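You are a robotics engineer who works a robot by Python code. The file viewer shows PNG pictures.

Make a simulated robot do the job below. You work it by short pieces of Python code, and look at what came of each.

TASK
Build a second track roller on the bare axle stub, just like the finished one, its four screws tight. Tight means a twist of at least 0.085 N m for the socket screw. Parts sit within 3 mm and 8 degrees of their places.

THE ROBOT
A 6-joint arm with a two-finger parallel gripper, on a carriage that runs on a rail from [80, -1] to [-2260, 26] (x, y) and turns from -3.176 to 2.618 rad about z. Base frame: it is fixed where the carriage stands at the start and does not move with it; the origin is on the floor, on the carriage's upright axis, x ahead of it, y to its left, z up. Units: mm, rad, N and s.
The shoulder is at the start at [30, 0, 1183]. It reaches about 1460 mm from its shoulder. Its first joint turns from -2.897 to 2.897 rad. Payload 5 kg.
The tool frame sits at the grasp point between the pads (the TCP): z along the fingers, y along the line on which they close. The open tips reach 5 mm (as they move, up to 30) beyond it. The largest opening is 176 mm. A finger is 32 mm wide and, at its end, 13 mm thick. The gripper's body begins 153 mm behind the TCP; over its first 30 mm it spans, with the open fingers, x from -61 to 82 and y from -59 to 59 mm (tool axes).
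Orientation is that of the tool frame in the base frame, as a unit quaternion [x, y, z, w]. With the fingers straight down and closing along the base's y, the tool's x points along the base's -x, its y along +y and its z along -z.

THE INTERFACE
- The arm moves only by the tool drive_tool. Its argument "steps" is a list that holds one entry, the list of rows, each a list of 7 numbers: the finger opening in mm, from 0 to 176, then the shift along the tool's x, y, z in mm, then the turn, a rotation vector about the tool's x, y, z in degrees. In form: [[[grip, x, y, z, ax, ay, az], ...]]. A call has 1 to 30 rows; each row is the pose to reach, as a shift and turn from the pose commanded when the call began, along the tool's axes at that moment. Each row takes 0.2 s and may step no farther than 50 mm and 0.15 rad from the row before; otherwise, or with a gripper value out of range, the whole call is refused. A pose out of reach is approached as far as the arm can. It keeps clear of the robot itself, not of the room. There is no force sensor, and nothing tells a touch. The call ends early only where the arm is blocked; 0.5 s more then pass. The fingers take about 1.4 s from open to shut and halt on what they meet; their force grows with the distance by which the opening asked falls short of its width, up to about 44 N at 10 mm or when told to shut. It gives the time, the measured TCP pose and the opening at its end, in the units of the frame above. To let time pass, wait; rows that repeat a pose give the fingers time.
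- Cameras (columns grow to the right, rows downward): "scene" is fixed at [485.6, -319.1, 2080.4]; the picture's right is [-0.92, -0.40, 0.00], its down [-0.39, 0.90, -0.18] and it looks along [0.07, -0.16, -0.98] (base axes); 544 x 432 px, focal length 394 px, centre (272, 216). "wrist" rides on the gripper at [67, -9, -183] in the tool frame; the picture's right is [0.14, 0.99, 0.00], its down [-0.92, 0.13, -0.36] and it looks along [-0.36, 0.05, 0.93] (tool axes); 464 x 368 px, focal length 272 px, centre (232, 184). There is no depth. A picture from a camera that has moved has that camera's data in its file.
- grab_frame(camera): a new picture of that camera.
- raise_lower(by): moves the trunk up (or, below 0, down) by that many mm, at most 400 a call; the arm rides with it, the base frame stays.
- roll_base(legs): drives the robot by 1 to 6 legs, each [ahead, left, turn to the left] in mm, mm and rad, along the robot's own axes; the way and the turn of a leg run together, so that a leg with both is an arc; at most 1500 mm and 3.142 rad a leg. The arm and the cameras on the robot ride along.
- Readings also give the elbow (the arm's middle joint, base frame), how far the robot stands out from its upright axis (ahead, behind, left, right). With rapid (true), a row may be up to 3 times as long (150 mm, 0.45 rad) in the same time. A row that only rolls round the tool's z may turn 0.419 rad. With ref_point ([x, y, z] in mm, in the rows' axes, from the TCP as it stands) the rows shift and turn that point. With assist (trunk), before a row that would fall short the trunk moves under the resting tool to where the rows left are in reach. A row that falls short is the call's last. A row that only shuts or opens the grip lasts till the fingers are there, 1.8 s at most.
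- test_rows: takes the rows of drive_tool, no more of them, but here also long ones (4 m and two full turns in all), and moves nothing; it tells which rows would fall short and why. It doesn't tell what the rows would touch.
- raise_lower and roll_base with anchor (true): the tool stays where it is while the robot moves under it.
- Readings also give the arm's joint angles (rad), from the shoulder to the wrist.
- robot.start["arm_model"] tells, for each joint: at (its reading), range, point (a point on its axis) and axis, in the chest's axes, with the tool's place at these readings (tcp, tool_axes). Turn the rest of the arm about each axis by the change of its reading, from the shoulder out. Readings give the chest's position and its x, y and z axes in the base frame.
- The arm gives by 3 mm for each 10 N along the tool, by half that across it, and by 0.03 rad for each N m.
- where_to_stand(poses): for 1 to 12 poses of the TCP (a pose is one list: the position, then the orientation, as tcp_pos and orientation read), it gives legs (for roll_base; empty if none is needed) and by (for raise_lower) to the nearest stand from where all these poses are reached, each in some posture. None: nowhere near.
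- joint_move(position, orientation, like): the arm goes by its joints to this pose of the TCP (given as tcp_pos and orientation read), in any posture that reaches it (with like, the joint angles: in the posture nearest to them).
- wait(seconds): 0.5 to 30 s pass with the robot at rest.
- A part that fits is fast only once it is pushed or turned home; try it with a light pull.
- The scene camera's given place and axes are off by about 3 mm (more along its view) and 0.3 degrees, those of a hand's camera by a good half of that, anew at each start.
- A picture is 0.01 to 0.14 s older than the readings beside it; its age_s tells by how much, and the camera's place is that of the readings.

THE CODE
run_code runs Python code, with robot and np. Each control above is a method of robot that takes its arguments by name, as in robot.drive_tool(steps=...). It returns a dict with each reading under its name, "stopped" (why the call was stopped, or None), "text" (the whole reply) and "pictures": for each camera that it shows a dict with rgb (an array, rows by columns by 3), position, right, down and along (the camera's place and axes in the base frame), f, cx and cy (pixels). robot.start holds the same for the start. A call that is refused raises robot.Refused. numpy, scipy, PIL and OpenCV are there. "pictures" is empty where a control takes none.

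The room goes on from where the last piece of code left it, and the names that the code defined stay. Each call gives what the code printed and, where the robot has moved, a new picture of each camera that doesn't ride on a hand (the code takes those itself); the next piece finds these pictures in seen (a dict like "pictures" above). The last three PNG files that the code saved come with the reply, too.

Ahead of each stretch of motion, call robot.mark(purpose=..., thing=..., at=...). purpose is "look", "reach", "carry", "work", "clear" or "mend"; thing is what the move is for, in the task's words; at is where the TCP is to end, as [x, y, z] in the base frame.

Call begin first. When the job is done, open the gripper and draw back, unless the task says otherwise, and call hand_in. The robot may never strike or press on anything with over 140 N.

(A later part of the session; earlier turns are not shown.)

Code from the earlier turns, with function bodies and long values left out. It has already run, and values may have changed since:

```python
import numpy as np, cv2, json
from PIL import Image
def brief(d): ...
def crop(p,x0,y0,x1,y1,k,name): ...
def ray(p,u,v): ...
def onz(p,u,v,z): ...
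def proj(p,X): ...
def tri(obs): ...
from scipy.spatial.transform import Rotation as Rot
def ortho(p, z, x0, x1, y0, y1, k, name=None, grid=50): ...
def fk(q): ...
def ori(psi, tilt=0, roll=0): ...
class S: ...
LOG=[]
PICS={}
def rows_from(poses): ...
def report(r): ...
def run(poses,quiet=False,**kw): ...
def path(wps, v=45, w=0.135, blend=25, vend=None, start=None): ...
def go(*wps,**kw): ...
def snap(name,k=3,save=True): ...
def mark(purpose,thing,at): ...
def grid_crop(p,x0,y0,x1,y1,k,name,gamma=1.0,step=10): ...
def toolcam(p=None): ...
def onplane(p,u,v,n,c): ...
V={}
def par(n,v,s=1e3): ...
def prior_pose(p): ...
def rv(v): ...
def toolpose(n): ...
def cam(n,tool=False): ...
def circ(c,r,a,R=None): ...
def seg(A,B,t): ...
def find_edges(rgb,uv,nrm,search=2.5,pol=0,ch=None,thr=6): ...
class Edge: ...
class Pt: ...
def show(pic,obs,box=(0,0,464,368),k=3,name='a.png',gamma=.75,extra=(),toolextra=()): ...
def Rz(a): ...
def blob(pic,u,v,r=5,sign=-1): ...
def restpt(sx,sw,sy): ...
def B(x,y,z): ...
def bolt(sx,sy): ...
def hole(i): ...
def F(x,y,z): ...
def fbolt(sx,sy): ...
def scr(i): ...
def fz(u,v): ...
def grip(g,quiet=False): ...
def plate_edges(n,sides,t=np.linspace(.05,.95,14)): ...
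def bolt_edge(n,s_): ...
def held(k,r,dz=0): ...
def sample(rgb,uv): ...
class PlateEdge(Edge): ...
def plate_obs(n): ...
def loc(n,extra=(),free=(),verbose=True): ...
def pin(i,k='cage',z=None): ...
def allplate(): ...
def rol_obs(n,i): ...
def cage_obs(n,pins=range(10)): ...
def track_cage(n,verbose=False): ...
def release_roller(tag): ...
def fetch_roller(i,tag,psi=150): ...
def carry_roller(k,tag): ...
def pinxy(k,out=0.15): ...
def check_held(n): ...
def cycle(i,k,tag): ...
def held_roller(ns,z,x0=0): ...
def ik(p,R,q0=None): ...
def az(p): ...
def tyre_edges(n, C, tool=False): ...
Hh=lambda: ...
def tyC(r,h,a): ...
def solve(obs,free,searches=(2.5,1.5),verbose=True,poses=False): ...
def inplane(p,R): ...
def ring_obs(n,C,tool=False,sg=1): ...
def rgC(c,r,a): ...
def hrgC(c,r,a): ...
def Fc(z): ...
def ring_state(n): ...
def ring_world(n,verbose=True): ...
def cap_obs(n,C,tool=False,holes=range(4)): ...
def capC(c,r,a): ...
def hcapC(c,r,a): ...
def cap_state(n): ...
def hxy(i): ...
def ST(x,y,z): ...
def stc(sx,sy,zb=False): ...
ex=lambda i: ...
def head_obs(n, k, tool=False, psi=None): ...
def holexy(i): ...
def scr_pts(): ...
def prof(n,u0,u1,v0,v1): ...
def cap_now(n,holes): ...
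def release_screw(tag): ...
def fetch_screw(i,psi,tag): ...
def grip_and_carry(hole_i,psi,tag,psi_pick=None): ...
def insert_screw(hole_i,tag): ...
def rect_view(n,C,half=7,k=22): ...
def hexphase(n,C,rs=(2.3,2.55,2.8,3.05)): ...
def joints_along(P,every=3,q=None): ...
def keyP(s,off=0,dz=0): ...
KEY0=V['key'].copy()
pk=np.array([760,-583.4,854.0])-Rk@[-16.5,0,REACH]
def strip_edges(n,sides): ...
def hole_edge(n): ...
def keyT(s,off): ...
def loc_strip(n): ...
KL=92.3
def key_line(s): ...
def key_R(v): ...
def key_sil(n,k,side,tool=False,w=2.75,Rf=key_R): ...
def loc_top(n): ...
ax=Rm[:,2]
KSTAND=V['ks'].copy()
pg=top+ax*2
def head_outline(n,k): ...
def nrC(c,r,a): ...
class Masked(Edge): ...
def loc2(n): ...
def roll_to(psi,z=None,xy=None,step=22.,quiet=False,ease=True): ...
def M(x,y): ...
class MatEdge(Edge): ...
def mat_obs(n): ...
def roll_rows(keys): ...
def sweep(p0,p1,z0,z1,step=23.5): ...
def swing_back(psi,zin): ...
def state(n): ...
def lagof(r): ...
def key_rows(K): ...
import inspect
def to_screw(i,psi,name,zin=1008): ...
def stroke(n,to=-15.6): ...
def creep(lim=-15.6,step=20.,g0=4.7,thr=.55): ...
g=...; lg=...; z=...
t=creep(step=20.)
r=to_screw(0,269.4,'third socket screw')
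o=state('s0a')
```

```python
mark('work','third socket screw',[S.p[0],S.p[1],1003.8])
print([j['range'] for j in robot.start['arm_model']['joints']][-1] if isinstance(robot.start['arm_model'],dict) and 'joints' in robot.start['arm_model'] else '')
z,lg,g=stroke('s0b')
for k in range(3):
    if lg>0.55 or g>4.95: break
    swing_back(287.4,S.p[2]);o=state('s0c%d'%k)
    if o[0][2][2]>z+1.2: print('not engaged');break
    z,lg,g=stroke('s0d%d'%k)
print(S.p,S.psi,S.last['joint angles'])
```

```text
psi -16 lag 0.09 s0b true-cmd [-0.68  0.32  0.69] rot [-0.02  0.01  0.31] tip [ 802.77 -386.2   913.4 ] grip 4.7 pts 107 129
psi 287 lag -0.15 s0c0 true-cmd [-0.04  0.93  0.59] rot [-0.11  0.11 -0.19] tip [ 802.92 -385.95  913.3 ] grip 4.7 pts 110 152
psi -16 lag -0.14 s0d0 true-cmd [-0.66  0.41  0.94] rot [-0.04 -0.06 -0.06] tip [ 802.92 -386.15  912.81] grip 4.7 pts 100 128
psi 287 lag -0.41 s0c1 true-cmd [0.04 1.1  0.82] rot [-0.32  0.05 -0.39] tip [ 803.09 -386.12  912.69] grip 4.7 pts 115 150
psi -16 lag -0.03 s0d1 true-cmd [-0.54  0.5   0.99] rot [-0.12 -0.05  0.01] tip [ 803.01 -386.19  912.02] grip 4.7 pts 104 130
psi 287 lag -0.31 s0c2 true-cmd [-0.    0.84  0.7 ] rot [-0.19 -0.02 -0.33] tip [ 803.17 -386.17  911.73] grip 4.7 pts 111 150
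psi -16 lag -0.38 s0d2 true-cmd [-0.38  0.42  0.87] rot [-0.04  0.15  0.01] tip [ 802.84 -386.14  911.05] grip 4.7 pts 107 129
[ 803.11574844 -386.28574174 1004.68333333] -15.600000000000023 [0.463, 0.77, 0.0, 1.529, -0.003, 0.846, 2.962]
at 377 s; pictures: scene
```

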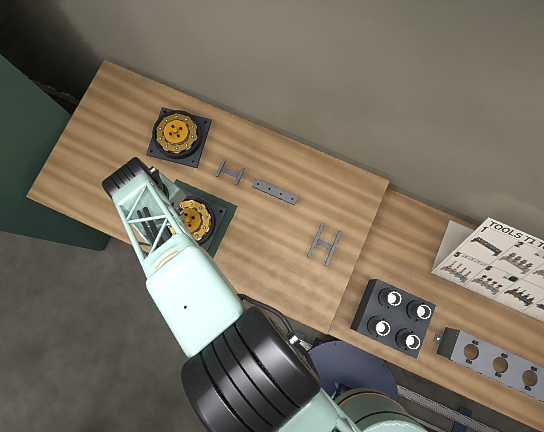

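```python
print(robot.start['arm_model'] if not isinstance(robot.start['arm_model'],dict) else {k:(v if k!='joints' else v[-1]) for k,v in robot.start['arm_model'].items()})
swing_back(287.4,S.p[2]);o=state('s0e')
assert o[0][2][2]<z+1.2
z,lg,g=stroke('s0f',to=44.4)
if lg<.5 and g<4.95:
    t=creep(step=20.);print(t);o=state('s0g')
print(S.p,S.psi,S.last['joint angles'])
```

```text
{'at': [1.43309, 0.40369, 0.0, 1.94639, -0.00017, 0.79151, -1.43309], 'range': [[-2.86234, 2.86234], [-1.46608, 2.05949], [0.0, 0.0], [0.03491, 2.56563], [-2.86234, 2.86234], [-2.00713, 2.00713], [-3.00197, 3.00197]], 'point': [[30.0, 0.0, -178.0], [30.0, 0.0, 0.0], [40.5, -75.8, 179.2], [70.7, -293.8, 579.7], [89.7, -431.2, 505.9], [121.0, -656.5, 281.1], [121.0, -656.5, 211.1]], 'axis': [[0.0, 0.0, -1.0], [0.9905, 0.1373, 0.0], [0.0, 0.0, 0.0], [0.9905, 0.1373, 0.0], [0.0976, -0.7046, -0.7028], [0.9905, 0.1373, -0.0001], [-0.0001, 0.0, -1.0]], 'slides': [False, False, False, False, False, False, False], 'tcp': [121.0, -656.5, -51.9], 'tool_axes': [[-1.0, -0.0001, 0.0001], [-0.0001, 1.0, 0.0], [-0.0001, 0.0, -1.0]]}
psi 287 lag -0.31 s0e true-cmd [-0.17  0.54  0.68] rot [-0.08 -0.07 -0.22] tip [ 803.07 -386.29  910.86] grip 4.7 pts 112 150
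psi 44 lag 0.01 s0f true-cmd [-0.53 -0.38  0.88] rot [ 0.09 -0.17  0.15] tip [ 803.21 -386.3   910.39] grip 4.7 pts 125 109
psi 24 lag -0.27 q7lag -0.04 grip 4.7 dz 1.5
psi 4 lag 0.19 q7lag 0.14 grip 4.7 dz 2.0
psi -16 lag 0.43 q7lag 0.54 grip 4.7 dz 2.1
False
psi -16 lag 0.43 s0g true-cmd [-0.57  0.48  0.93] rot [-0.06 -0.19  1.35] tip [ 803.22 -386.09  910.27] grip 4.7 pts 102 129
[ 803.11574844 -386.28574174 1003.84166667] -15.599999999999994 [0.464, 0.768, 0.0, 1.534, 0.002, 0.838, 2.941]
at 387 s; pictures: scene
```

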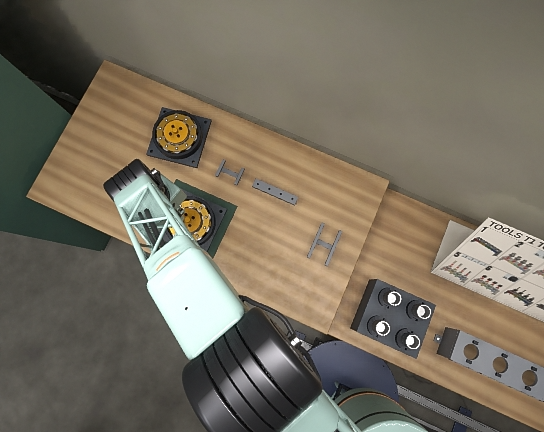

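```python
for k in range(3): o=state('s0h%d'%k)
print(PICS['s0h2'].get('age_s'))
r=robot.grab_frame(camera='wrist');print({k:v for k,v in r.items() if k not in('pictures',)})
```

```text
psi -16 lag 0.43 s0h0 true-cmd [-0.54  0.5   0.95] rot [-0.06 -0.18  1.35] tip [ 803.24 -386.09  910.3 ] grip 4.7 pts 96 130
psi -16 lag 0.43 s0h1 true-cmd [-0.56  0.47  0.96] rot [-0.05 -0.18  1.35] tip [ 803.23 -386.09  910.31] grip 4.7 pts 99 129
psi -16 lag 0.43 s0h2 true-cmd [-0.55  0.49  0.96] rot [-0.06 -0.18  1.35] tip [ 803.23 -386.09  910.31] grip 4.7 pts 99 129
0.119
{'stopped': None, 'text': 'taken', 'taken': ''}
at 387 s; pictures: none, as the robot has not moved
```

```python
swing_back(48.4,S.p[2]);o=state('s0i')
assert o[0][2][2]<911.5
t=creep(lim=4.4,step=17.);print(t);o=state('s0j')
print(S.p,S.psi,S.last['joint angles'])
```

```text
psi 48 lag -0.24 s0i true-cmd [-0.64  0.08  0.89] rot [-0.03 -0.15 -0.2 ] tip [ 803.06 -386.03  910.24] grip 4.7 pts 121 114
psi 31 lag 0.54 q7lag 0.76 grip 5.4 dz 2.1
True
psi 31 lag 0.54 s0j true-cmd [-0.84  0.09  0.95] rot [ 0.11 -0.07  1.8 ] tip [ 802.77 -385.87  910.24] grip 5.4 pts 132 112
[ 803.11574844 -386.28574174 1003.79444444] 31.4 [0.464, 0.77, 0.0, 1.531, 0.002, 0.843, 2.117]
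at 390 s; pictures: scene
```

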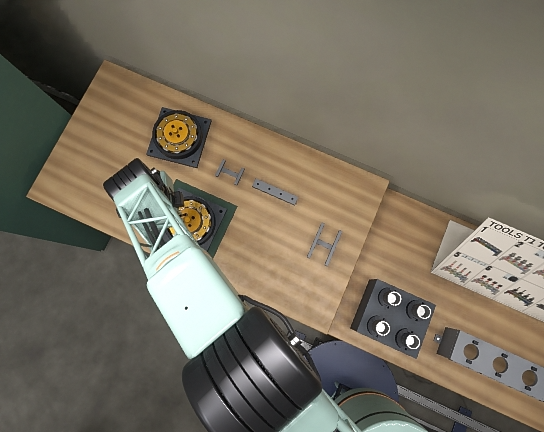

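```python
def to_screw(i,psi,name,zin=1008,e=12):
    p=S.p.copy();p0=S.psi;x,y=hxy(i)[:2];d=np.array([x,y])-p[:2]
    mark('work',name,[x,y,zin])
    P=lambda f:tuple(p[:2]+d*f)
    q=p0+e
    K=[(*P(0),p[2],q-4),(*P(0),p[2]+2.5,q),(*P(0),p[2]+10,q+1),(*P(0),1020,q+8),(*P(.1),1023.5,q+16),(*P(.45),1023.5,q+24),(*P(.85),1023,q+32),(*P(1),1021,q+40),(*P(1),1017.5,q+48)]
    K+=[(x,y,1017.5,ps) for ps,_ in sweep(q+48,psi,0,0)]
    K+=[(x,y,1015,psi),(x,y,1013,psi),(x,y,1011.2,psi),(x,y,1009.5,psi),(x,y,zin,psi)]
    return key_rows(K)
r=to_screw(2,293.8,'fourth socket screw');report(r)
o=state('s2a')
Image.fromarray(PICS['s2a']['rgb']).resize((464*3,368*3),Image.BICUBIC).save('s2a.png')
```

```text
t 395.5 cmd [ 777.4 -411.4 1008. ] meas-cmd [ 0.4 -0.3  1.2] fk-cmd [1.  0.3 2.2] rot [-0.16 -0.03  0.12] grip 4.8 q [0.501, 0.75, 0.0, 1.562, -0.005, 0.827, -2.485] trunk [-150.0, 200.0] 
psi 294 lag 0.12 s2a true-cmd [0.04 1.03 0.62] rot [-0.3   0.01  0.05] tip [ 777.5  -411.31  914.12] grip 4.8 pts 108 139
at 396 s; pictures: scene, s2a.png
```

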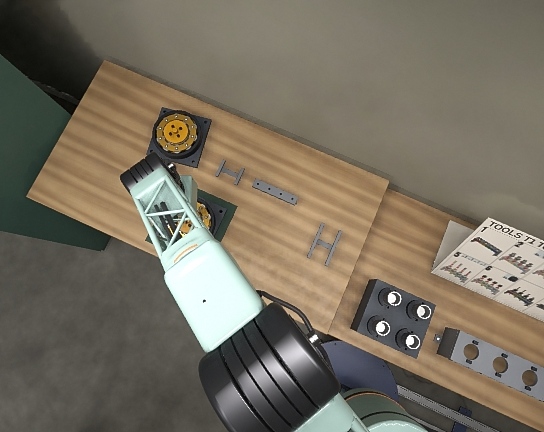

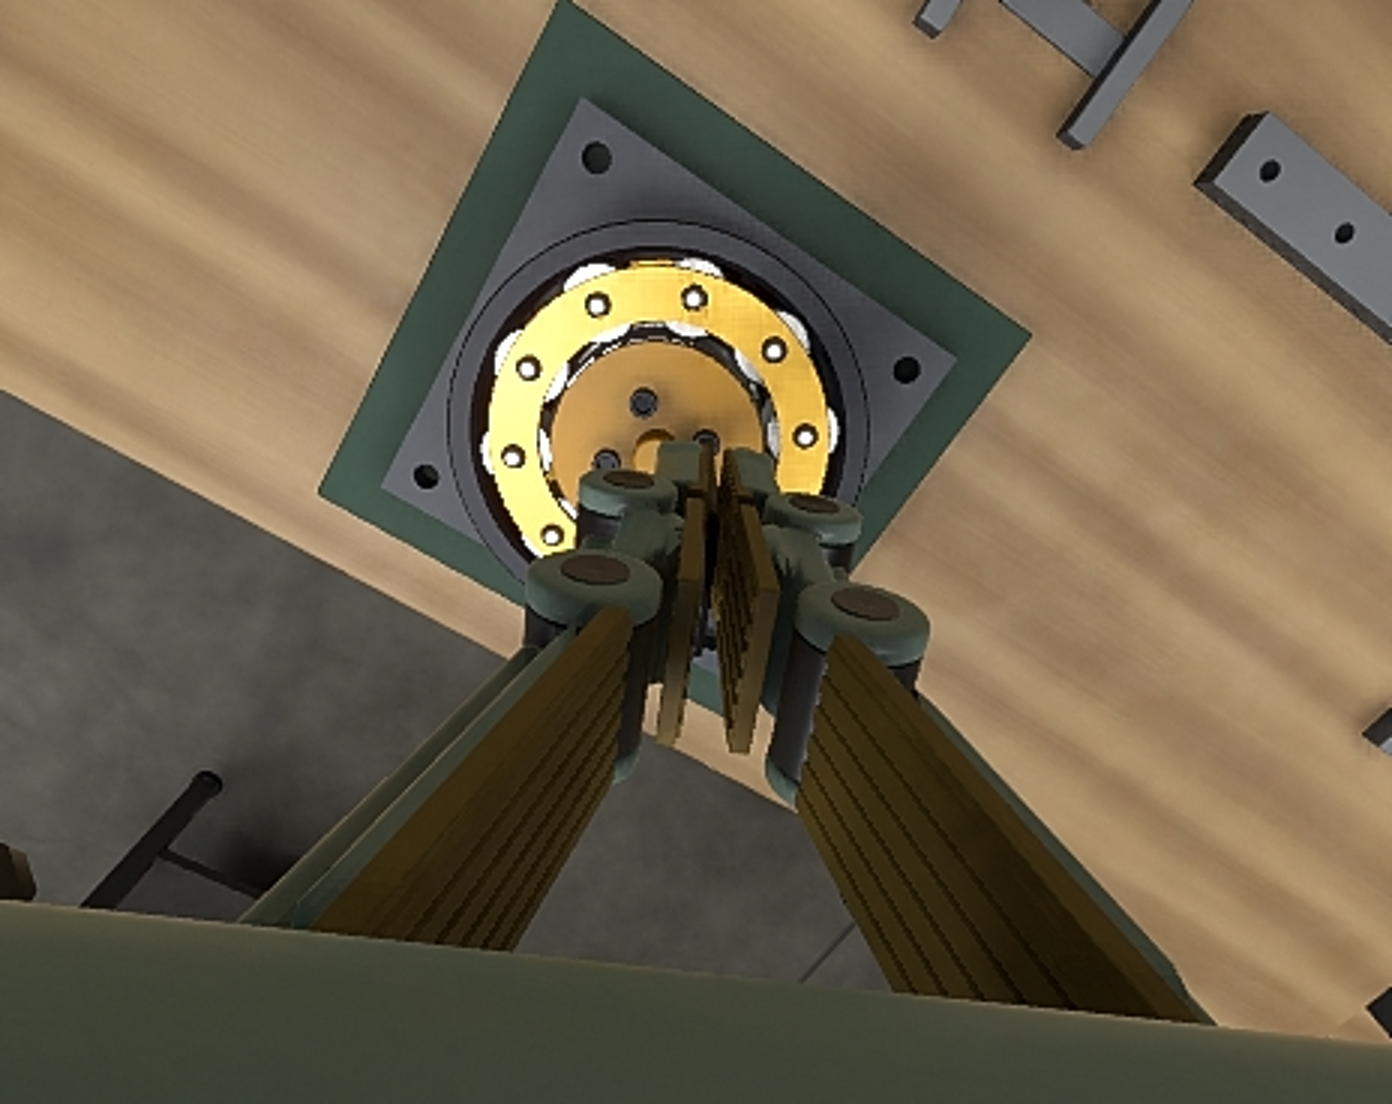

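```python
mark('work','fourth socket screw',[S.p[0],S.p[1],1003.8])
z,lg,g=stroke('s2b')
for k in range(3):
    if lg>0.55 or g>5.05: break
    swing_back(287.4,S.p[2]);o=state('s2c%d'%k)
    if o[0][2][2]>z+1.2: print('not engaged');break
    z,lg,g=stroke('s2d%d'%k)
print(S.p,S.psi,S.last['joint angles'])
```

```text
psi -16 lag 0.31 s2b true-cmd [-0.48  0.68  0.37] rot [-0.21  0.08  0.8 ] tip [ 777.15 -411.3   913.01] grip 4.8 pts 116 160
psi 287 lag -0.25 s2c0 true-cmd [0.35 0.86 0.64] rot [-0.19  0.16 -0.26] tip [ 777.51 -411.31  913.28] grip 4.8 pts 107 139
psi -16 lag -0.03 s2d0 true-cmd [-0.61  0.57  0.69] rot [-0.1  -0.16  0.12] tip [ 777.42 -411.23  912.49] grip 4.8 pts 110 160
psi 287 lag -0.15 s2c1 true-cmd [0.07 1.02 0.59] rot [-0.28  0.1  -0.22] tip [ 777.32 -411.29  912.39] grip 4.8 pts 107 140
psi -16 lag 0.09 s2d1 true-cmd [-0.43  0.57  0.64] rot [-0.18  0.06  0.15] tip [ 777.24 -411.36  911.6 ] grip 4.8 pts 111 160
psi 287 lag -0.15 s2c2 true-cmd [-0.1   0.55  0.64] rot [-0.01  0.04 -0.2 ] tip [ 777.26 -411.32  911.59] grip 4.8 pts 99 139
psi -16 lag -0.03 s2d2 true-cmd [-0.57  0.95  0.54] rot [-0.36 -0.02  0.12] tip [ 777.22 -411.28  910.66] grip 4.8 pts 112 160
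[ 777.40457834 -411.43781888 1004.61555556] -15.600000000000023 [0.501, 0.754, 0.0, 1.566, -0.007, 0.819, 2.916]
at 426 s; pictures: scene
```

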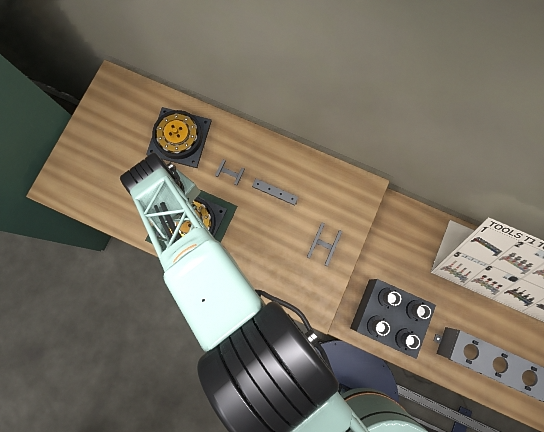

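```python
swing_back(287.4,S.p[2]);o=state('s2e')
assert o[0][2][2]<z+1.2
z,lg,g=stroke('s2f',to=36)
if lg<.5 and g<5.05:
    t=creep(lim=-18,step=18.,g0=4.75,thr=.7);print(t);o=state('s2g')
print(S.p,S.psi,S.last['joint angles'])
```

```text
psi 287 lag -0.31 s2e true-cmd [-0.15  1.01  0.55] rot [-0.27  0.03 -0.31] tip [ 777.22 -411.29  910.67] grip 4.8 pts 102 139
psi 36 lag 0.11 s2f true-cmd [-0.66 -0.01  0.5 ] rot [-0.09 -0.05  0.38] tip [ 777.2  -411.43  909.92] grip 4.8 pts 121 161
psi 18 lag 0.64 q7lag 0.07 grip 4.8 dz 1.7
psi 0 lag 0.46 q7lag 0.25 grip 5.4 dz 1.8
True
psi 0 lag 0.46 s2g true-cmd [-0.57  0.69  0.74] rot [-0.07  0.04  1.56] tip [ 777.17 -410.96  910.06] grip 5.4 pts 112 156
[ 777.40457834 -411.43781888 1003.81722222] 0.0 [0.503, 0.756, 0.0, 1.562, -0.002, 0.826, 2.634]
at 435 s; pictures: scene
```

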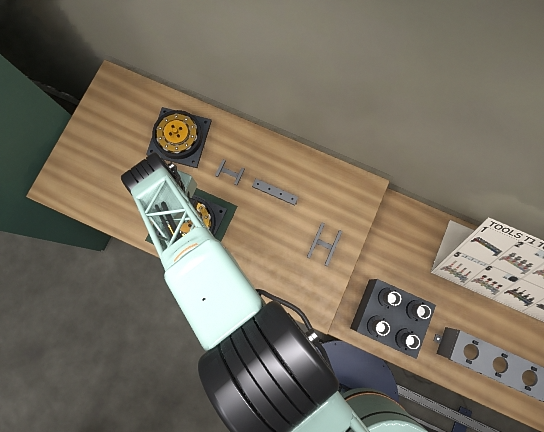

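```python
print('KL',KL,'KEY0',KEY0,'KSTAND',KSTAND,'pg',pg,'pk',pk,'ax',ax)
print({k:np.round(v,2).tolist() for k,v in V.items() if k[0]=='k' or 'str' in k or k in('sh','sp')})
print(list(V.keys()))
def eul(R):
    z=R[:,2];x=R[:,0];y=R[:,1]
    psi=np.degrees(np.arctan2(y[0],-y[1]));Rr=ori(psi).T@R
    e=Rot.from_matrix(Rr).as_euler('YXZ',degrees=True);return np.round([psi,-e[0],e[1],e[2]],1)
idx=[i for i,l in enumerate(LOG) if np.linalg.norm(l[0]-pk)<3]
print(idx,len(LOG))
for i in range(idx[0]-4,idx[0]+22):
    l=LOG[i];print(i,l[3]['t'],l[0].round(1),eul(l[1]),l[2],l[3]['grip_width'],l[3]['joint angles'])
print(list(PICS.keys())[-90:])
```

```text
KL 92.3 KEY0 [ 805.59521534 -583.786042    862.80199204   -0.63214658] KSTAND [ 648.2671549  -596.56095272  853.09845909    8.65124182    0.12859746  -93.28042722] pg [ 648.47800296 -610.7455059   946.32530069] pk [ 752.92935964 -583.32225112  884.40559159] ax [ 0.00223593 -0.15041944  0.98861974]
{'sh': [870.23, 40.92], 'knob': [870.0, 7.5], 'strip': [588.03, -596.77, -0.65], 'stripd': [862.25, 74.55, 13.34], 'key': [805.6, -583.79, 862.8, -0.63], 'kw': [2.78], 'kt': [22.65, 0.21, 52.11], 'ks': [648.27, -596.56, 853.1, 8.65, 0.13, -93.28], 'kS': [32.66], 'kT': [0.4, 0.1, 94.5], 'kTy': [0.0]}
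['he', 'sc', 'd_w2', 'd_w3', 'd_w1', 'rest', 'restd', 'base', 'plate', 'stub', 'tab', 'sh', 'fin', 'scr', 'padw', 'tip_w0', 'tip_w1', 'tip_w2', 'tip_w3', 'd_w0', 'race', 'tabm', 'f_tyre', 'f_ring', 'f_cap', 'f_tb', 'boltr', 'shc', 'd_r0', 'd_r1', 'h_race', 'h_ri', 'd_r2', 'd_r3', 'cage', 'caged', 'pin', 'd_c0', 'd_c2', 'h_cage', 'h_cy', 'd_c3', 'd_c4', 'rol', 'ro0', 'ro1', 'ro2', 'ro3', 'ro4', 'ro5', 'ro6', 'ro7', 'ro8', 'ro9', 'bloom', 'd_k0', 'd_c5', 'cg', 'cgz', 'pintip', 'h_rol', 'd_k2', 'd_k1', 'd_k3', 'd_k0d', 'd_k1a', 'd_k1c', 'h_chk', 'd_k1d', 'd_k2a', 'd_k2c', 'd_k2d', 'd_k3a', 'd_k3c', 'd_k3d', 'd_k4a', 'd_k4c', 'd_k4d', 'd_k5a', 'd_k5c', 'd_k5d', 'd_k6a', 'd_k6c', 'd_k6d', 'd_k8a', 'd_k8c', 'd_k8d', 'd_k7a', 'd_k7c', 'd_k7d', 'd_k9', 'd_k9a', 'd_k9c', 'ty', 'tyd', 'd_k9d', 'tyc', 'd_t0', 'd_t1', 'd_t2', 'h_ty', 'd_t3', 'rg', 'rgd', 'd_t4', 'd_g0', 'd_g1', 'd_g2', 'h_rg', 'd_g3', 'f_pin', 'f_c', 'n_ty', 'pz', 'd_g4', 'd_g5', 'd_g6', 'nr', 'ar0', 'ar1', 'ar2', 'ar3', 'ar4', 'ar5', 'ar6', 'ar7', 'ar8', 'ar9', 'arz', 'arr', 'cap', 'capd', 'knob', 'd_g7', 'd_g8', 'h_cap', 'd_p0', 'd_p1', 'hc', 'hd', 'd_p2', 'd_p3', 'strip', 'stripd', 's0', 's1', 's2', 's3', 'sz', 'd_p4', 'sw', 'd_s1', 'd_s3', 'hs', 'd_s4', 'd_s5', 'd_s0r', 'd_s1a', 'd_s1b', 'd_s1c', 'd_s1d', 'd_s1r', 'd_s2a', 'd_s2b', 'd_s2c', 'd_s2d', 'd_s2r', 'd_s3a', 'd_s3b', 'd_s3c', 'd_s3d', 'd_s3r', 'd_y0', 'key', 'kw', 'd_y1', 'shole', 'd_y3', 'kt', 'd_y4', 'd_y6', 'ks', 'shp', 'd_y7', 'kS', 'd_y8', 'd_y11', 'kT', 'kTy', 'd_y10', 'hr', 'hd3', 'hd0', 'hd1', 'hd2', 'd_z0', 'd_z1', 'd_z1b', 'mat', 'matd', 'd_z2', 'd_z3', 'd_z4', 'd_z5', 'd_z6', 'd_z7', 'd_z8', 'd_z9', 'd_z10', 'd_z11', 'd_z12', 'd_s1c0', 'd_s1d0', 'd_s1c1', 'd_s1d1', 'd_s1e', 'd_s1f', 'd_s1g', 'd_s1h', 'd_s1i', 'd_s0a', 'd_s0b', 'd_s0c0', 'd_s0d0',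 'd_s0c1', 'd_s0d1', 'd_s0c2', 'd_s0d2', 'd_s0e', 'd_s0f', 'd_s0g', 'd_s0h0', 'd_s0h1', 'd_s0h2', 'd_s0i', 'd_s0j', 'd_s2c0', 'd_s2d0', 'd_s2c1', 'd_s2d1', 'd_s2c2', 'd_s2d2', 'd_s2e', 'd_s2f', 'd_s2g']
[109, 110] 199
105 210.0 [ 771.5 -416.9  954.5] [44.4 -0.   0.   0. ] 0 9.8 [0.513, 0.803, 0.0, 1.592, 0.005, 0.745, 1.848]
106 212.1 [ 772.1 -415.9  937. ] [44.4 -0.   0.   0. ] 0 9.8 [0.511, 0.82, 0.0, 1.597, 0.005, 0.724, 1.85]
107 213.1 [ 772.1 -415.9  937.8] [44.4 -0.   0.   0. ] 15 15.0 [0.511, 0.82, 0.0, 1.597, 0.003, 0.724, 1.85]
108 217.1 [ 752.9 -583.2  906.4] [ -0.4 -45.    0.    0. ] 16 16.2 [0.873, 0.89, 0.0, 1.848, 1.834, 0.595, 0.56]
109 218.6 [ 752.9 -583.3  884.4] [ -0.6 -45.    0.    0. ] 14 14.4 [0.871, 0.92, 0.0, 1.848, 1.885, 0.6, 0.51]
110 219.4 [ 752.9 -583.3  884.4] [ -0.6 -45.    0.    0. ] 0 6.3 [0.871, 0.92, 0.0, 1.848, 1.885, 0.6, 0.51]
111 220.8 [ 752.9 -583.3  906.4] [ -0.6 -45.    0.    0. ] 0 6.3 [0.873, 0.89, 0.0, 1.852, 1.847, 0.592, 0.555]
112 225.2 [ 668.7 -597.3  921.9] [-0.6 45.   0.   0. ] 0 6.3 [0.602, 1.246, 0.0, 0.838, -0.41, 1.742, 2.627]
113 227.0 [ 668.  -597.3  911.4] [-0.6 45.   0.   0. ] 0 6.3 [0.602, 1.253, 0.0, 0.843, -0.408, 1.726, 2.632]
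114 228.1 [ 667.7 -597.6  906.6] [-0.6 45.   0.   0. ] 0 6.3 [0.604, 1.258, 0.0, 0.841, -0.408, 1.724, 2.632]
115 229.6 [ 667.7 -597.6  906.6] [-0.6 45.   0.   0. ] 32 32.5 [0.604, 1.258, 0.0, 0.841, -0.408, 1.724, 2.632]
116 234.1 [ 645.4 -617.2  985.3] [89.4 -8.   0.   0. ] 24 24.7 [0.824, 0.843, 0.0, 1.424, 0.117, 0.981, 0.689]
117 235.9 [ 648.5 -610.7  946.3] [86.8 -8.6  0.6  0.1] 16 16.6 [0.819, 0.881, 0.0, 1.431, 0.126, 0.948, 0.731]
118 236.7 [ 648.5 -610.7  946.3] [86.8 -8.6  0.6  0.1] 0 4.5 [0.819, 0.883, 0.0, 1.431, 0.126, 0.946, 0.731]
119 238.2 [ 648.5 -613.8  966.1] [86.8 -8.6  0.6  0.1] 0 4.5 [0.82, 0.866, 0.0, 1.417, 0.122, 0.976, 0.733]
120 244.2 [ 802.8 -411.7 1017. ] [-90.6  -0.    0.    0. ] 0 4.5 [0.489, 0.771, 0.0, 1.496, -0.002, 0.874, -2.049]
121 245.6 [ 802.8 -411.7 1008. ] [-90.6  -0.    0.    0. ] 0 4.5 [0.489, 0.778, 0.0, 1.497, -0.003, 0.864, -2.046]
122 247.5 [ 802.8 -411.7 1007.3] [149.4  -0.    0.    0. ] 0 4.5 [0.487, 0.782, 0.0, 1.494, -0.007, 0.867, 0.049]
123 249.9 [ 802.8 -411.7 1006.6] [-15.6  -0.    0.    0. ] 0 4.5 [0.49, 0.782, 0.0, 1.494, 0.0, 0.869, 2.923]
124 254.8 [ 802.8 -411.7 1006.6] [-72.6  -0.    0.    0. ] 0 4.5 [0.489, 0.78, 0.0, 1.497, -0.003, 0.864, -2.36]
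125 258.9 [ 802.8 -411.7 1005.7] [-15.6  -0.    0.    0. ] 0 4.5 [0.489, 0.782, 0.0, 1.496, -0.002, 0.867, 2.93]
126 263.5 [ 802.8 -411.7 1005.8] [-72.6  -0.    0.    0. ] 0 4.5 [0.489, 0.782, 0.0, 1.496, -0.002, 0.866, -2.358]
127 267.7 [ 802.8 -411.7 1004.9] [-15.6  -0.    0.    0. ] 0 4.5 [0.49, 0.78, 0.0, 1.501, 0.0, 0.859, 2.929]
128 272.4 [ 802.8 -411.7 1005. ] [-72.6  -0.    0.    0. ] 0 4.5 [0.49, 0.782, 0.0, 1.497, 0.002, 0.864, -2.361]
129 274.0 [ 802.8 -411.7 1004.7] [-170.   -0.    0.   -0.] 0 4.5 [0.489, 0.782, 0.0, 1.497, -0.003, 0.86, -0.656]
130 274.6 [ 802.8 -411.7 1004.6] [170.  -0.   0.   0.] 0 4.5 [0.489, 0.782, 0.0, 1.499, -0.003, 0.86, -0.312]
['g5', 'g6', 'g7', 'g8', 'p0', 'p1', 'p2', 'p3', 'p4', 's1', 's2', 's3', 's4', 's5', 's0r', 's1a', 's1b', 's1c', 's1d', 's1r', 's2a', 's2b', 's2c', 's2d', 's2r', 's3a', 's3b', 's3c', 's3d', 's3r', 'y0', 'y1', 'y2', 'y3', 'y4', 'y5', 'y6', 'y7', 'y8', 'y9', 'y10', 'y11', 'z0', 'z1', 'z1b', 'z2', 'z3', 'z4', 'z5', 'z6', 'z7', 'z8', 'z9', 'z10', 'z11', 'z12', 's1c0', 's1d0', 's1c1', 's1d1', 's1e', 's1f', 's1g', 's1h', 's1i', 's0a', 's0b', 's0c0', 's0d0', 's0c1', 's0d1', 's0c2', 's0d2', 's0e', 's0f', 's0g', 's0h0', 's0h1', 's0h2', 's0i', 's0j', 's2c0', 's2d0', 's2c1', 's2d1', 's2c2', 's2d2', 's2e', 's2f', 's2g']
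at 435 s; pictures: none, as the robot has not moved
```

```python
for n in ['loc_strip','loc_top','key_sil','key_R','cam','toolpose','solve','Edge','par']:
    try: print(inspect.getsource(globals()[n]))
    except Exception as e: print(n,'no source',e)
print(V['shole'],V['shp'])
for n in ['y%d'%i for i in range(12)]: print(n,PICS[n]['cmd'][0].round(1),eul(PICS[n]['cmd'][1]),PICS[n]['cmd'][2])
im=np.vstack([np.hstack([PICS['y%d'%(4*j+i)]['rgb'] for i in range(4)]) for j in range(3)])
Image.fromarray(im).save('a.png')
```

```text
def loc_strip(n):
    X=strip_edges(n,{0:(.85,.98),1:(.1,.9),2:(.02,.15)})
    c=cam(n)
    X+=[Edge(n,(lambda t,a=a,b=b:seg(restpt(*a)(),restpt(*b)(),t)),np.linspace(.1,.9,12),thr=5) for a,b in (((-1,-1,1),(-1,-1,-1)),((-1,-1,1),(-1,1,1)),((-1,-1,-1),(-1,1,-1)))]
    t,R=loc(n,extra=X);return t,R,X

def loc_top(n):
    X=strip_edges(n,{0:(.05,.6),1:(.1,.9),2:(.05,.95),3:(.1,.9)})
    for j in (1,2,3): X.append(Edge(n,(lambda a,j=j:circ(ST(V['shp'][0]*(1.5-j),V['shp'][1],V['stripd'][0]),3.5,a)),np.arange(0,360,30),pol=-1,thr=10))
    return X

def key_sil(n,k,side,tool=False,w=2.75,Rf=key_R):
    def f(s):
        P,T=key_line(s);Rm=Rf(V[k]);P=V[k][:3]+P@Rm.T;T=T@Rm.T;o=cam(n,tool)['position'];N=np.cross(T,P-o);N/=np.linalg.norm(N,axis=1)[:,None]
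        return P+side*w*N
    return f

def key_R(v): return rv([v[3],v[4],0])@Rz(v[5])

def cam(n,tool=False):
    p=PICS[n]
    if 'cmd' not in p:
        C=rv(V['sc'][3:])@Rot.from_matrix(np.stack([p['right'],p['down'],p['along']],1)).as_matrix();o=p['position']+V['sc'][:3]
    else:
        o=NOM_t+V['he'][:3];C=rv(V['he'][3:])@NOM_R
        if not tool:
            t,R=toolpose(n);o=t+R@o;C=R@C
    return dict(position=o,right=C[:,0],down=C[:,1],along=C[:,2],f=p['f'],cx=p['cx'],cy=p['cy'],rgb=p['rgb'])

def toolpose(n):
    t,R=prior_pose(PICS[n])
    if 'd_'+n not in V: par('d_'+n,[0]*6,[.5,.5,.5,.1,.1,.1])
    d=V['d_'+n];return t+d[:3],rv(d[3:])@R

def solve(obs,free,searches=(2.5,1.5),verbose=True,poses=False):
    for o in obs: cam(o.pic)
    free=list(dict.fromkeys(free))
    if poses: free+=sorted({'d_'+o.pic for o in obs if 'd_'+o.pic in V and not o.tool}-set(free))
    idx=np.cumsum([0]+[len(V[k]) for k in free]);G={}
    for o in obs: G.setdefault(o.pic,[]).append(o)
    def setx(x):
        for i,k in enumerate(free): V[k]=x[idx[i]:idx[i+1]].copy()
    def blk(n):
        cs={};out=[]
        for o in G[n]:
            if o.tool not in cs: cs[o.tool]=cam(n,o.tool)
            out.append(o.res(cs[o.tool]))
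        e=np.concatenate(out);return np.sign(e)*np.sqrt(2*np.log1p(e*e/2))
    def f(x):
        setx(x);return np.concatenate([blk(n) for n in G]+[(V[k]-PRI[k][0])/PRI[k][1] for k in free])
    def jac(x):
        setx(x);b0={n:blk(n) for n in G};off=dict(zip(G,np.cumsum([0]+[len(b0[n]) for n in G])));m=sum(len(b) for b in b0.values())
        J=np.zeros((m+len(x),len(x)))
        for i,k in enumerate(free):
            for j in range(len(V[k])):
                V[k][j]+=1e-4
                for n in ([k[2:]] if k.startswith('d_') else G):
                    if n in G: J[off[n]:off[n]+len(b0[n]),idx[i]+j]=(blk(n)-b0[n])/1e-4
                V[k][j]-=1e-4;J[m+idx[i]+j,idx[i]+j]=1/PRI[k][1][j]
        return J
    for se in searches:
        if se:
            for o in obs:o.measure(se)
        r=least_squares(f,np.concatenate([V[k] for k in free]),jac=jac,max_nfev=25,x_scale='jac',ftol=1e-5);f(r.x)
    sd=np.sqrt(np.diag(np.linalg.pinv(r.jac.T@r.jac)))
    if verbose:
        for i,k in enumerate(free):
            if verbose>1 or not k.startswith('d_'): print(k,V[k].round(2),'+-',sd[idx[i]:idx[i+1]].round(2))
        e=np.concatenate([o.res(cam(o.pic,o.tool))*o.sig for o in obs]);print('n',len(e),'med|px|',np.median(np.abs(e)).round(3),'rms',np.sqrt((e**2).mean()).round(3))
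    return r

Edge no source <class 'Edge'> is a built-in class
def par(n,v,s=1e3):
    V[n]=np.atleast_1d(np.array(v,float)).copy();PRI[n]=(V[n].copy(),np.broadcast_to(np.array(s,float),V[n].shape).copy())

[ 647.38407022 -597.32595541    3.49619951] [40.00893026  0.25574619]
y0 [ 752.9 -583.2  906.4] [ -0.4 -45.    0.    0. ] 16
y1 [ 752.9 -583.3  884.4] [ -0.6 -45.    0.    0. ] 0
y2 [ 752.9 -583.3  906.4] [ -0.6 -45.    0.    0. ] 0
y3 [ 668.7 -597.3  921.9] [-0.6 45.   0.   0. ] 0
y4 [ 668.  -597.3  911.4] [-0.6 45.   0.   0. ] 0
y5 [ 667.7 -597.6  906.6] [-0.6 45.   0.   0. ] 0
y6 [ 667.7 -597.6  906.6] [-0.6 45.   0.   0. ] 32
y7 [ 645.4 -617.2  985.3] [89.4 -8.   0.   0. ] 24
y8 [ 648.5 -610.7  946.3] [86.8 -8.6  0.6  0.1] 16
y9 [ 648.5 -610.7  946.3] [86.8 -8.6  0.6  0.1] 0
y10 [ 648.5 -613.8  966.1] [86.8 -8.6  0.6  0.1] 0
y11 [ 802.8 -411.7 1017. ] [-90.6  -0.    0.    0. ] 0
at 435 s; pictures: a.png
```

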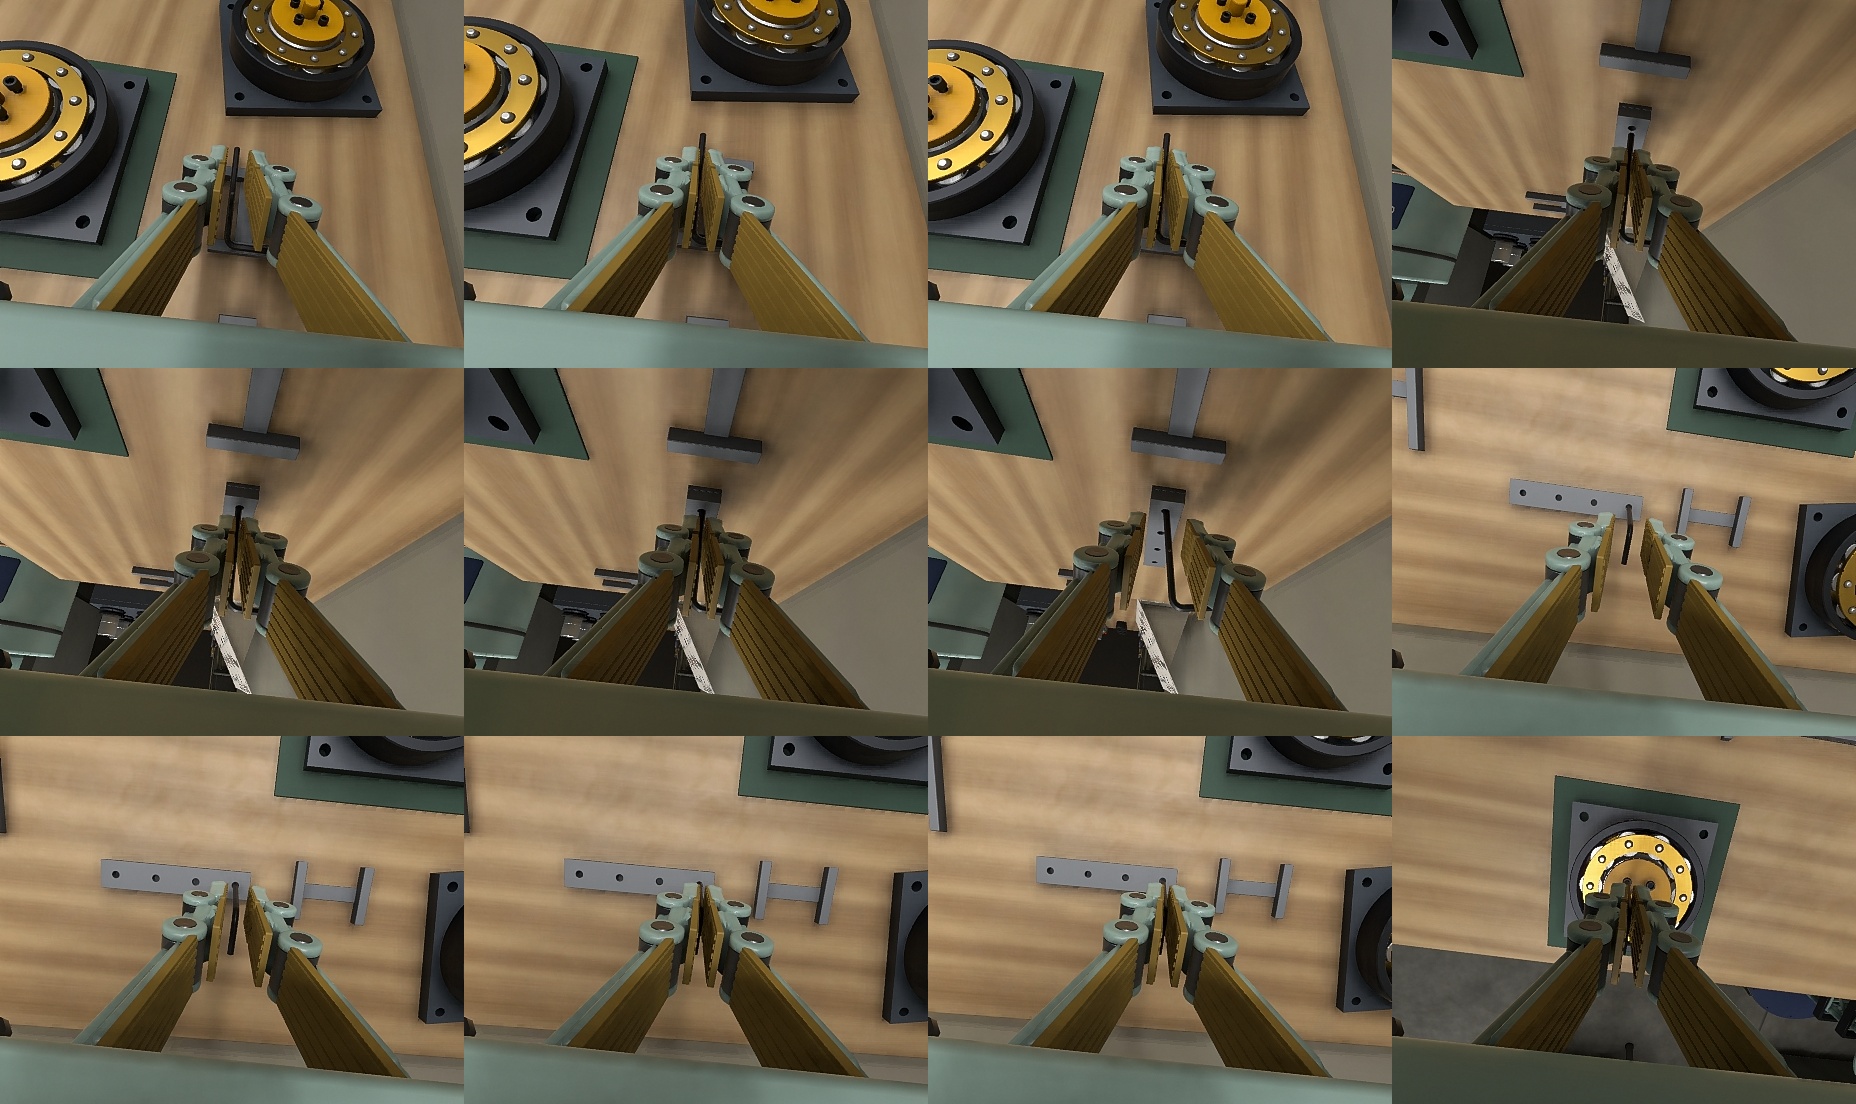

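```python
for n in ('y7','y8','y10'): print(n,(toolpose(n)[0]-PICS[n]['cmd'][0]).round(2),Rot.from_matrix(toolpose(n)[1]@PICS[n]['cmd'][1].T).as_rotvec(degrees=True).round(2))
H0=ST(V['shp'][0]*1.5,V['shp'][1],V['stripd'][0]);print('hole',H0)
Rv=ori(89.4);dT=toolpose('y10')[0]-PICS['y10']['cmd'][0]
pv=H0+np.array([0,0,7.])-Rv@V['kT']-dT;print(pv)
p=S.p.copy()
P=[(p,ori(8),0),(p+[0,0,2.5],ori(12),0),(p+[0,0,9],ori(13),0)]
P+=path([(p+[0,0,26],ori(18),0,20),([700,-530,1028],ori(65),0),(pv+[0,0,22],Rv,0),(pv,Rv,0,12)],start=P[-1])
q=joints_along(P)
mark('carry','hex key',pv)
run(P);snap('r0x')
X=loc_top('r0x');solve(X,['d_r0x'],searches=(3,1.5));t,R=toolpose('r0x');print('true-cmd',(t-S.p).round(2),'tip-hole',(t+R@V['kT']-H0).round(2),Rot.from_matrix(R@S.R.T).as_rotvec(degrees=True).round(2))
show('r0x',X,box=(90,100,330,240),k=6,name='a.png',extra=[circ(H0,3.5,np.arange(0,360,30))],toolextra=[V['kT'][None]]);
```

```text
y7 [ 0.4  -0.33  0.01] [ 0.05 -0.01 -0.14]
y8 [-0.04 -0.14  0.2 ] [ 0.12  0.14 -0.01]
y10 [ 0.11  0.11 -0.18] [ 0.1   0.01 -0.02]
hole [ 648.03773274 -597.19755493  862.25173584]
[ 647.82336005 -597.71114829  963.93344002]
0 [ 777. -411. 1004.] [ 0.5   0.76  1.56 -0.    0.82  2.5 ] 0.0
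3 [ 777. -412. 1019.] [ 0.5   0.74  1.56 -0.    0.84  2.38] 0.0
6 [ 749. -455. 1029.] [ 0.56  0.73  1.56 -0.    0.85  1.97] 0.0
9 [ 712. -511. 1028.] [ 0.64  0.73  1.55 -0.    0.86  1.5 ] 0.0
12 [ 668. -571. 1002.] [ 0.73  0.76  1.56 -0.    0.82  1.02] 0.0
15 [ 648. -598.  968.] [ 0.77  0.8   1.56 -0.    0.78  0.81] 0.0
16 [ 648. -598.  964.] [ 0.77  0.8   1.56 -0.    0.77  0.81] 0.0
t 439.0 cmd [ 647.8 -597.7  963.9] meas-cmd [-0.4 -0.9 -0.8] fk-cmd [ 0.1  0.5 -1. ] rot [-0.32  0.16  0.11] grip 4.8 q [0.766, 0.803, 0.0, 1.567, -0.009, 0.77, 0.82] trunk [-150.0, 200.0] 
n 72 med|px| 0.196 rms 0.421
true-cmd [-0.56  0.27 -1.36] tip-hole [-0.78 -0.1   5.82] [-0.15  0.07 -0.1 ]
at 439 s; pictures: scene, r0x.png, a.png
```

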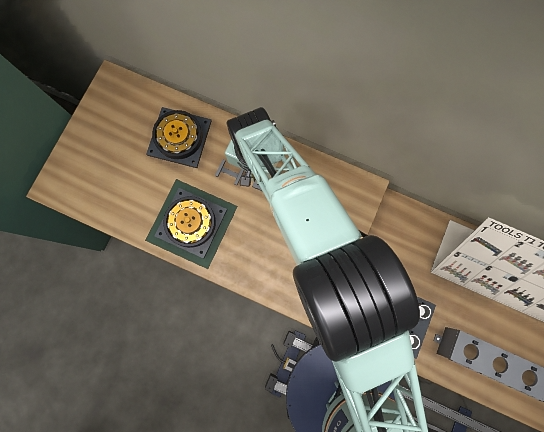

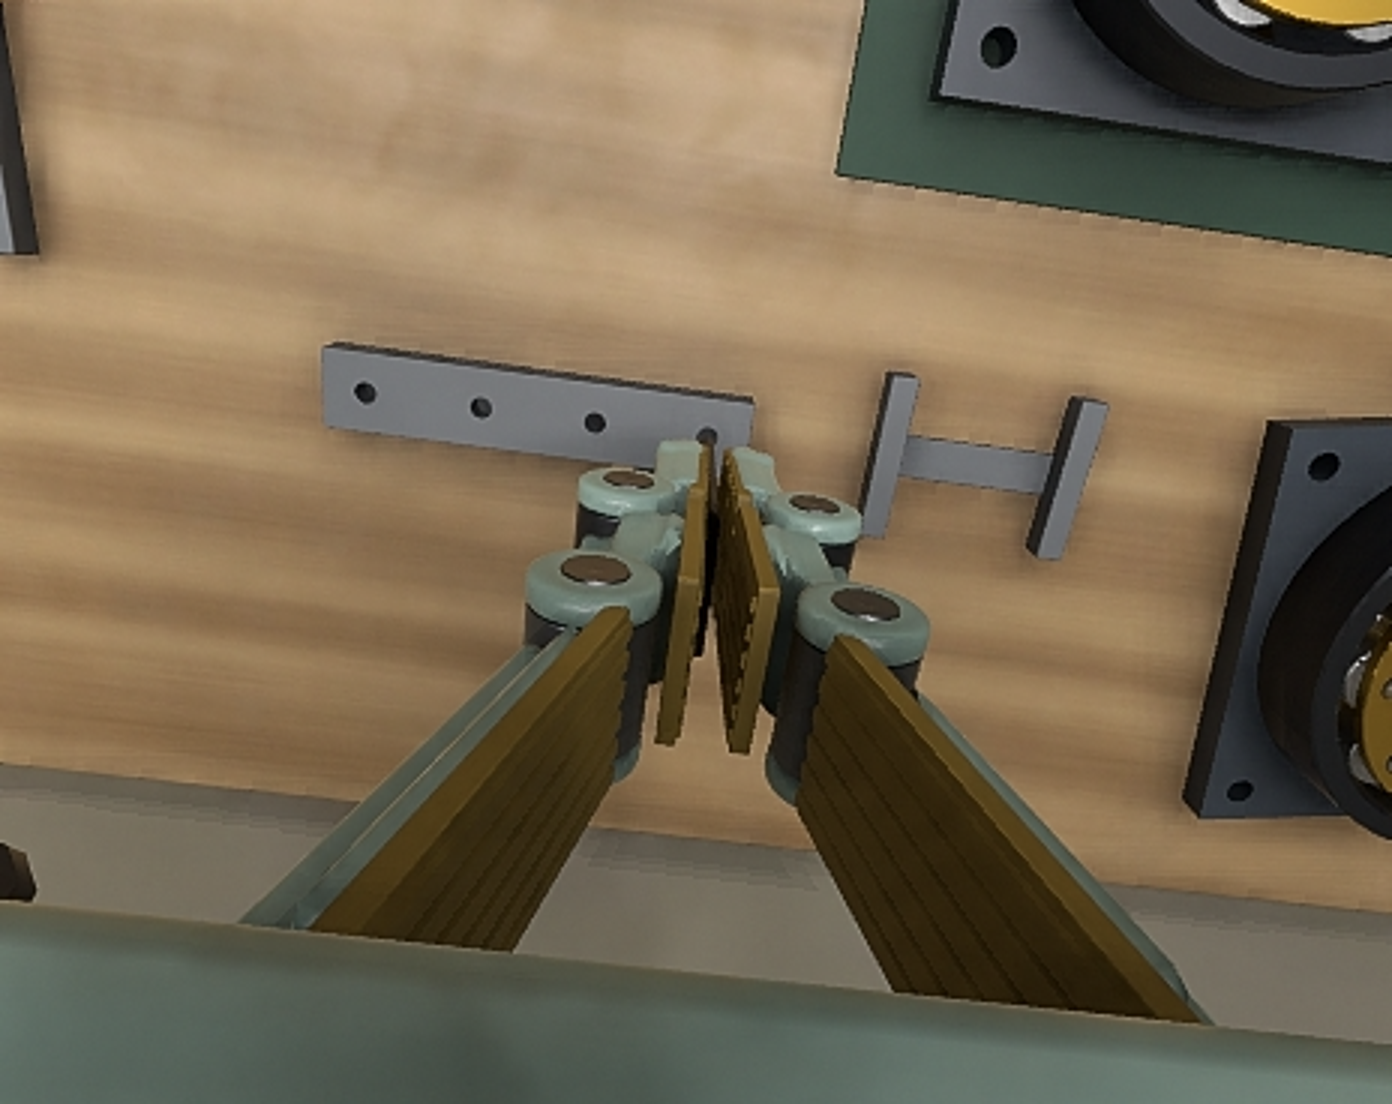

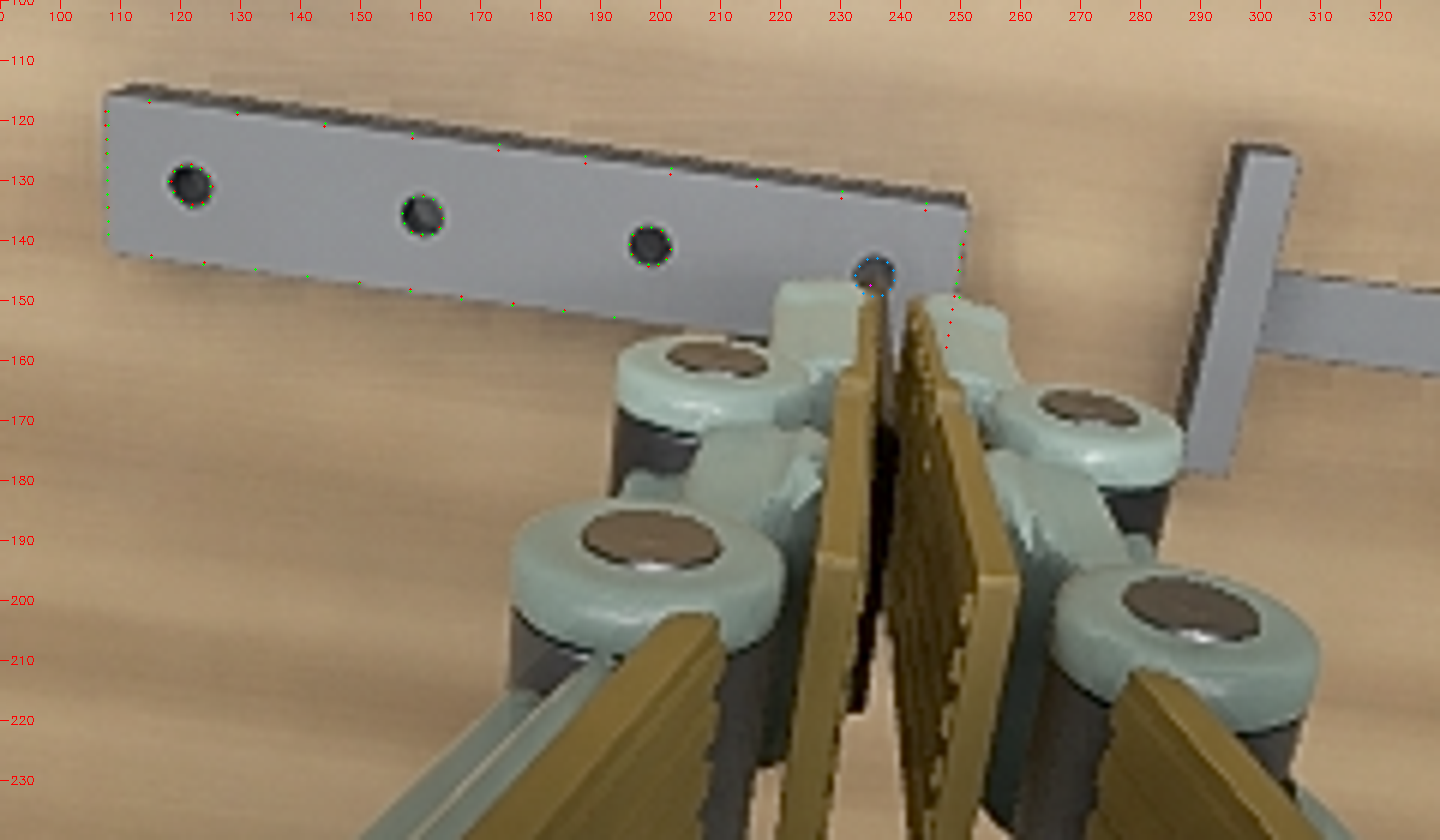

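```python
p1=S.p+[0.7,0.1,0];mark('carry','hex key',p1+[0,0,-14])
run([(p1+[0,0,-1.5],Rv,0),(p1+[0,0,-3.5],Rv,0),(p1+[0,0,-5.5],Rv,0),(p1+[0,0,-7.5],Rv,0),(p1+[0,0,-9.5],Rv,0),(p1+[0,0,-11],Rv,0)]);snap('r1x',save=False)
X=loc_top('r1x');solve(X,['d_r1x'],searches=(3,1.5));t,R=toolpose('r1x');print('true-cmd',(t-S.p).round(2),'tip-hole',(t+R@V['kT']-H0).round(2),Rot.from_matrix(R@S.R.T).as_rotvec(degrees=True).round(2))
show('r1x',X,box=(90,100,330,240),k=6,name='a.png',extra=[circ(H0,3.5,np.arange(0,360,30))],toolextra=[V['kT'][None]]);
```

```text
t 440.5 cmd [ 648.5 -597.6  952.9] meas-cmd [ 0.3 -0.2 -0.1] fk-cmd [ 0.4  0.5 -1. ] rot [-0.   -0.16  0.11] grip 4.8 q [0.768, 0.815, 0.0, 1.569, 0.002, 0.756, 0.81] trunk [-150.0, 200.0] 
n 70 med|px| 0.138 rms 0.36
true-cmd [ 0.2  -0.19 -1.45] tip-hole [ 1.06 -0.2  -5.27] [ 0.   -0.17  0.02]
at 441 s; pictures: scene, a.png
```

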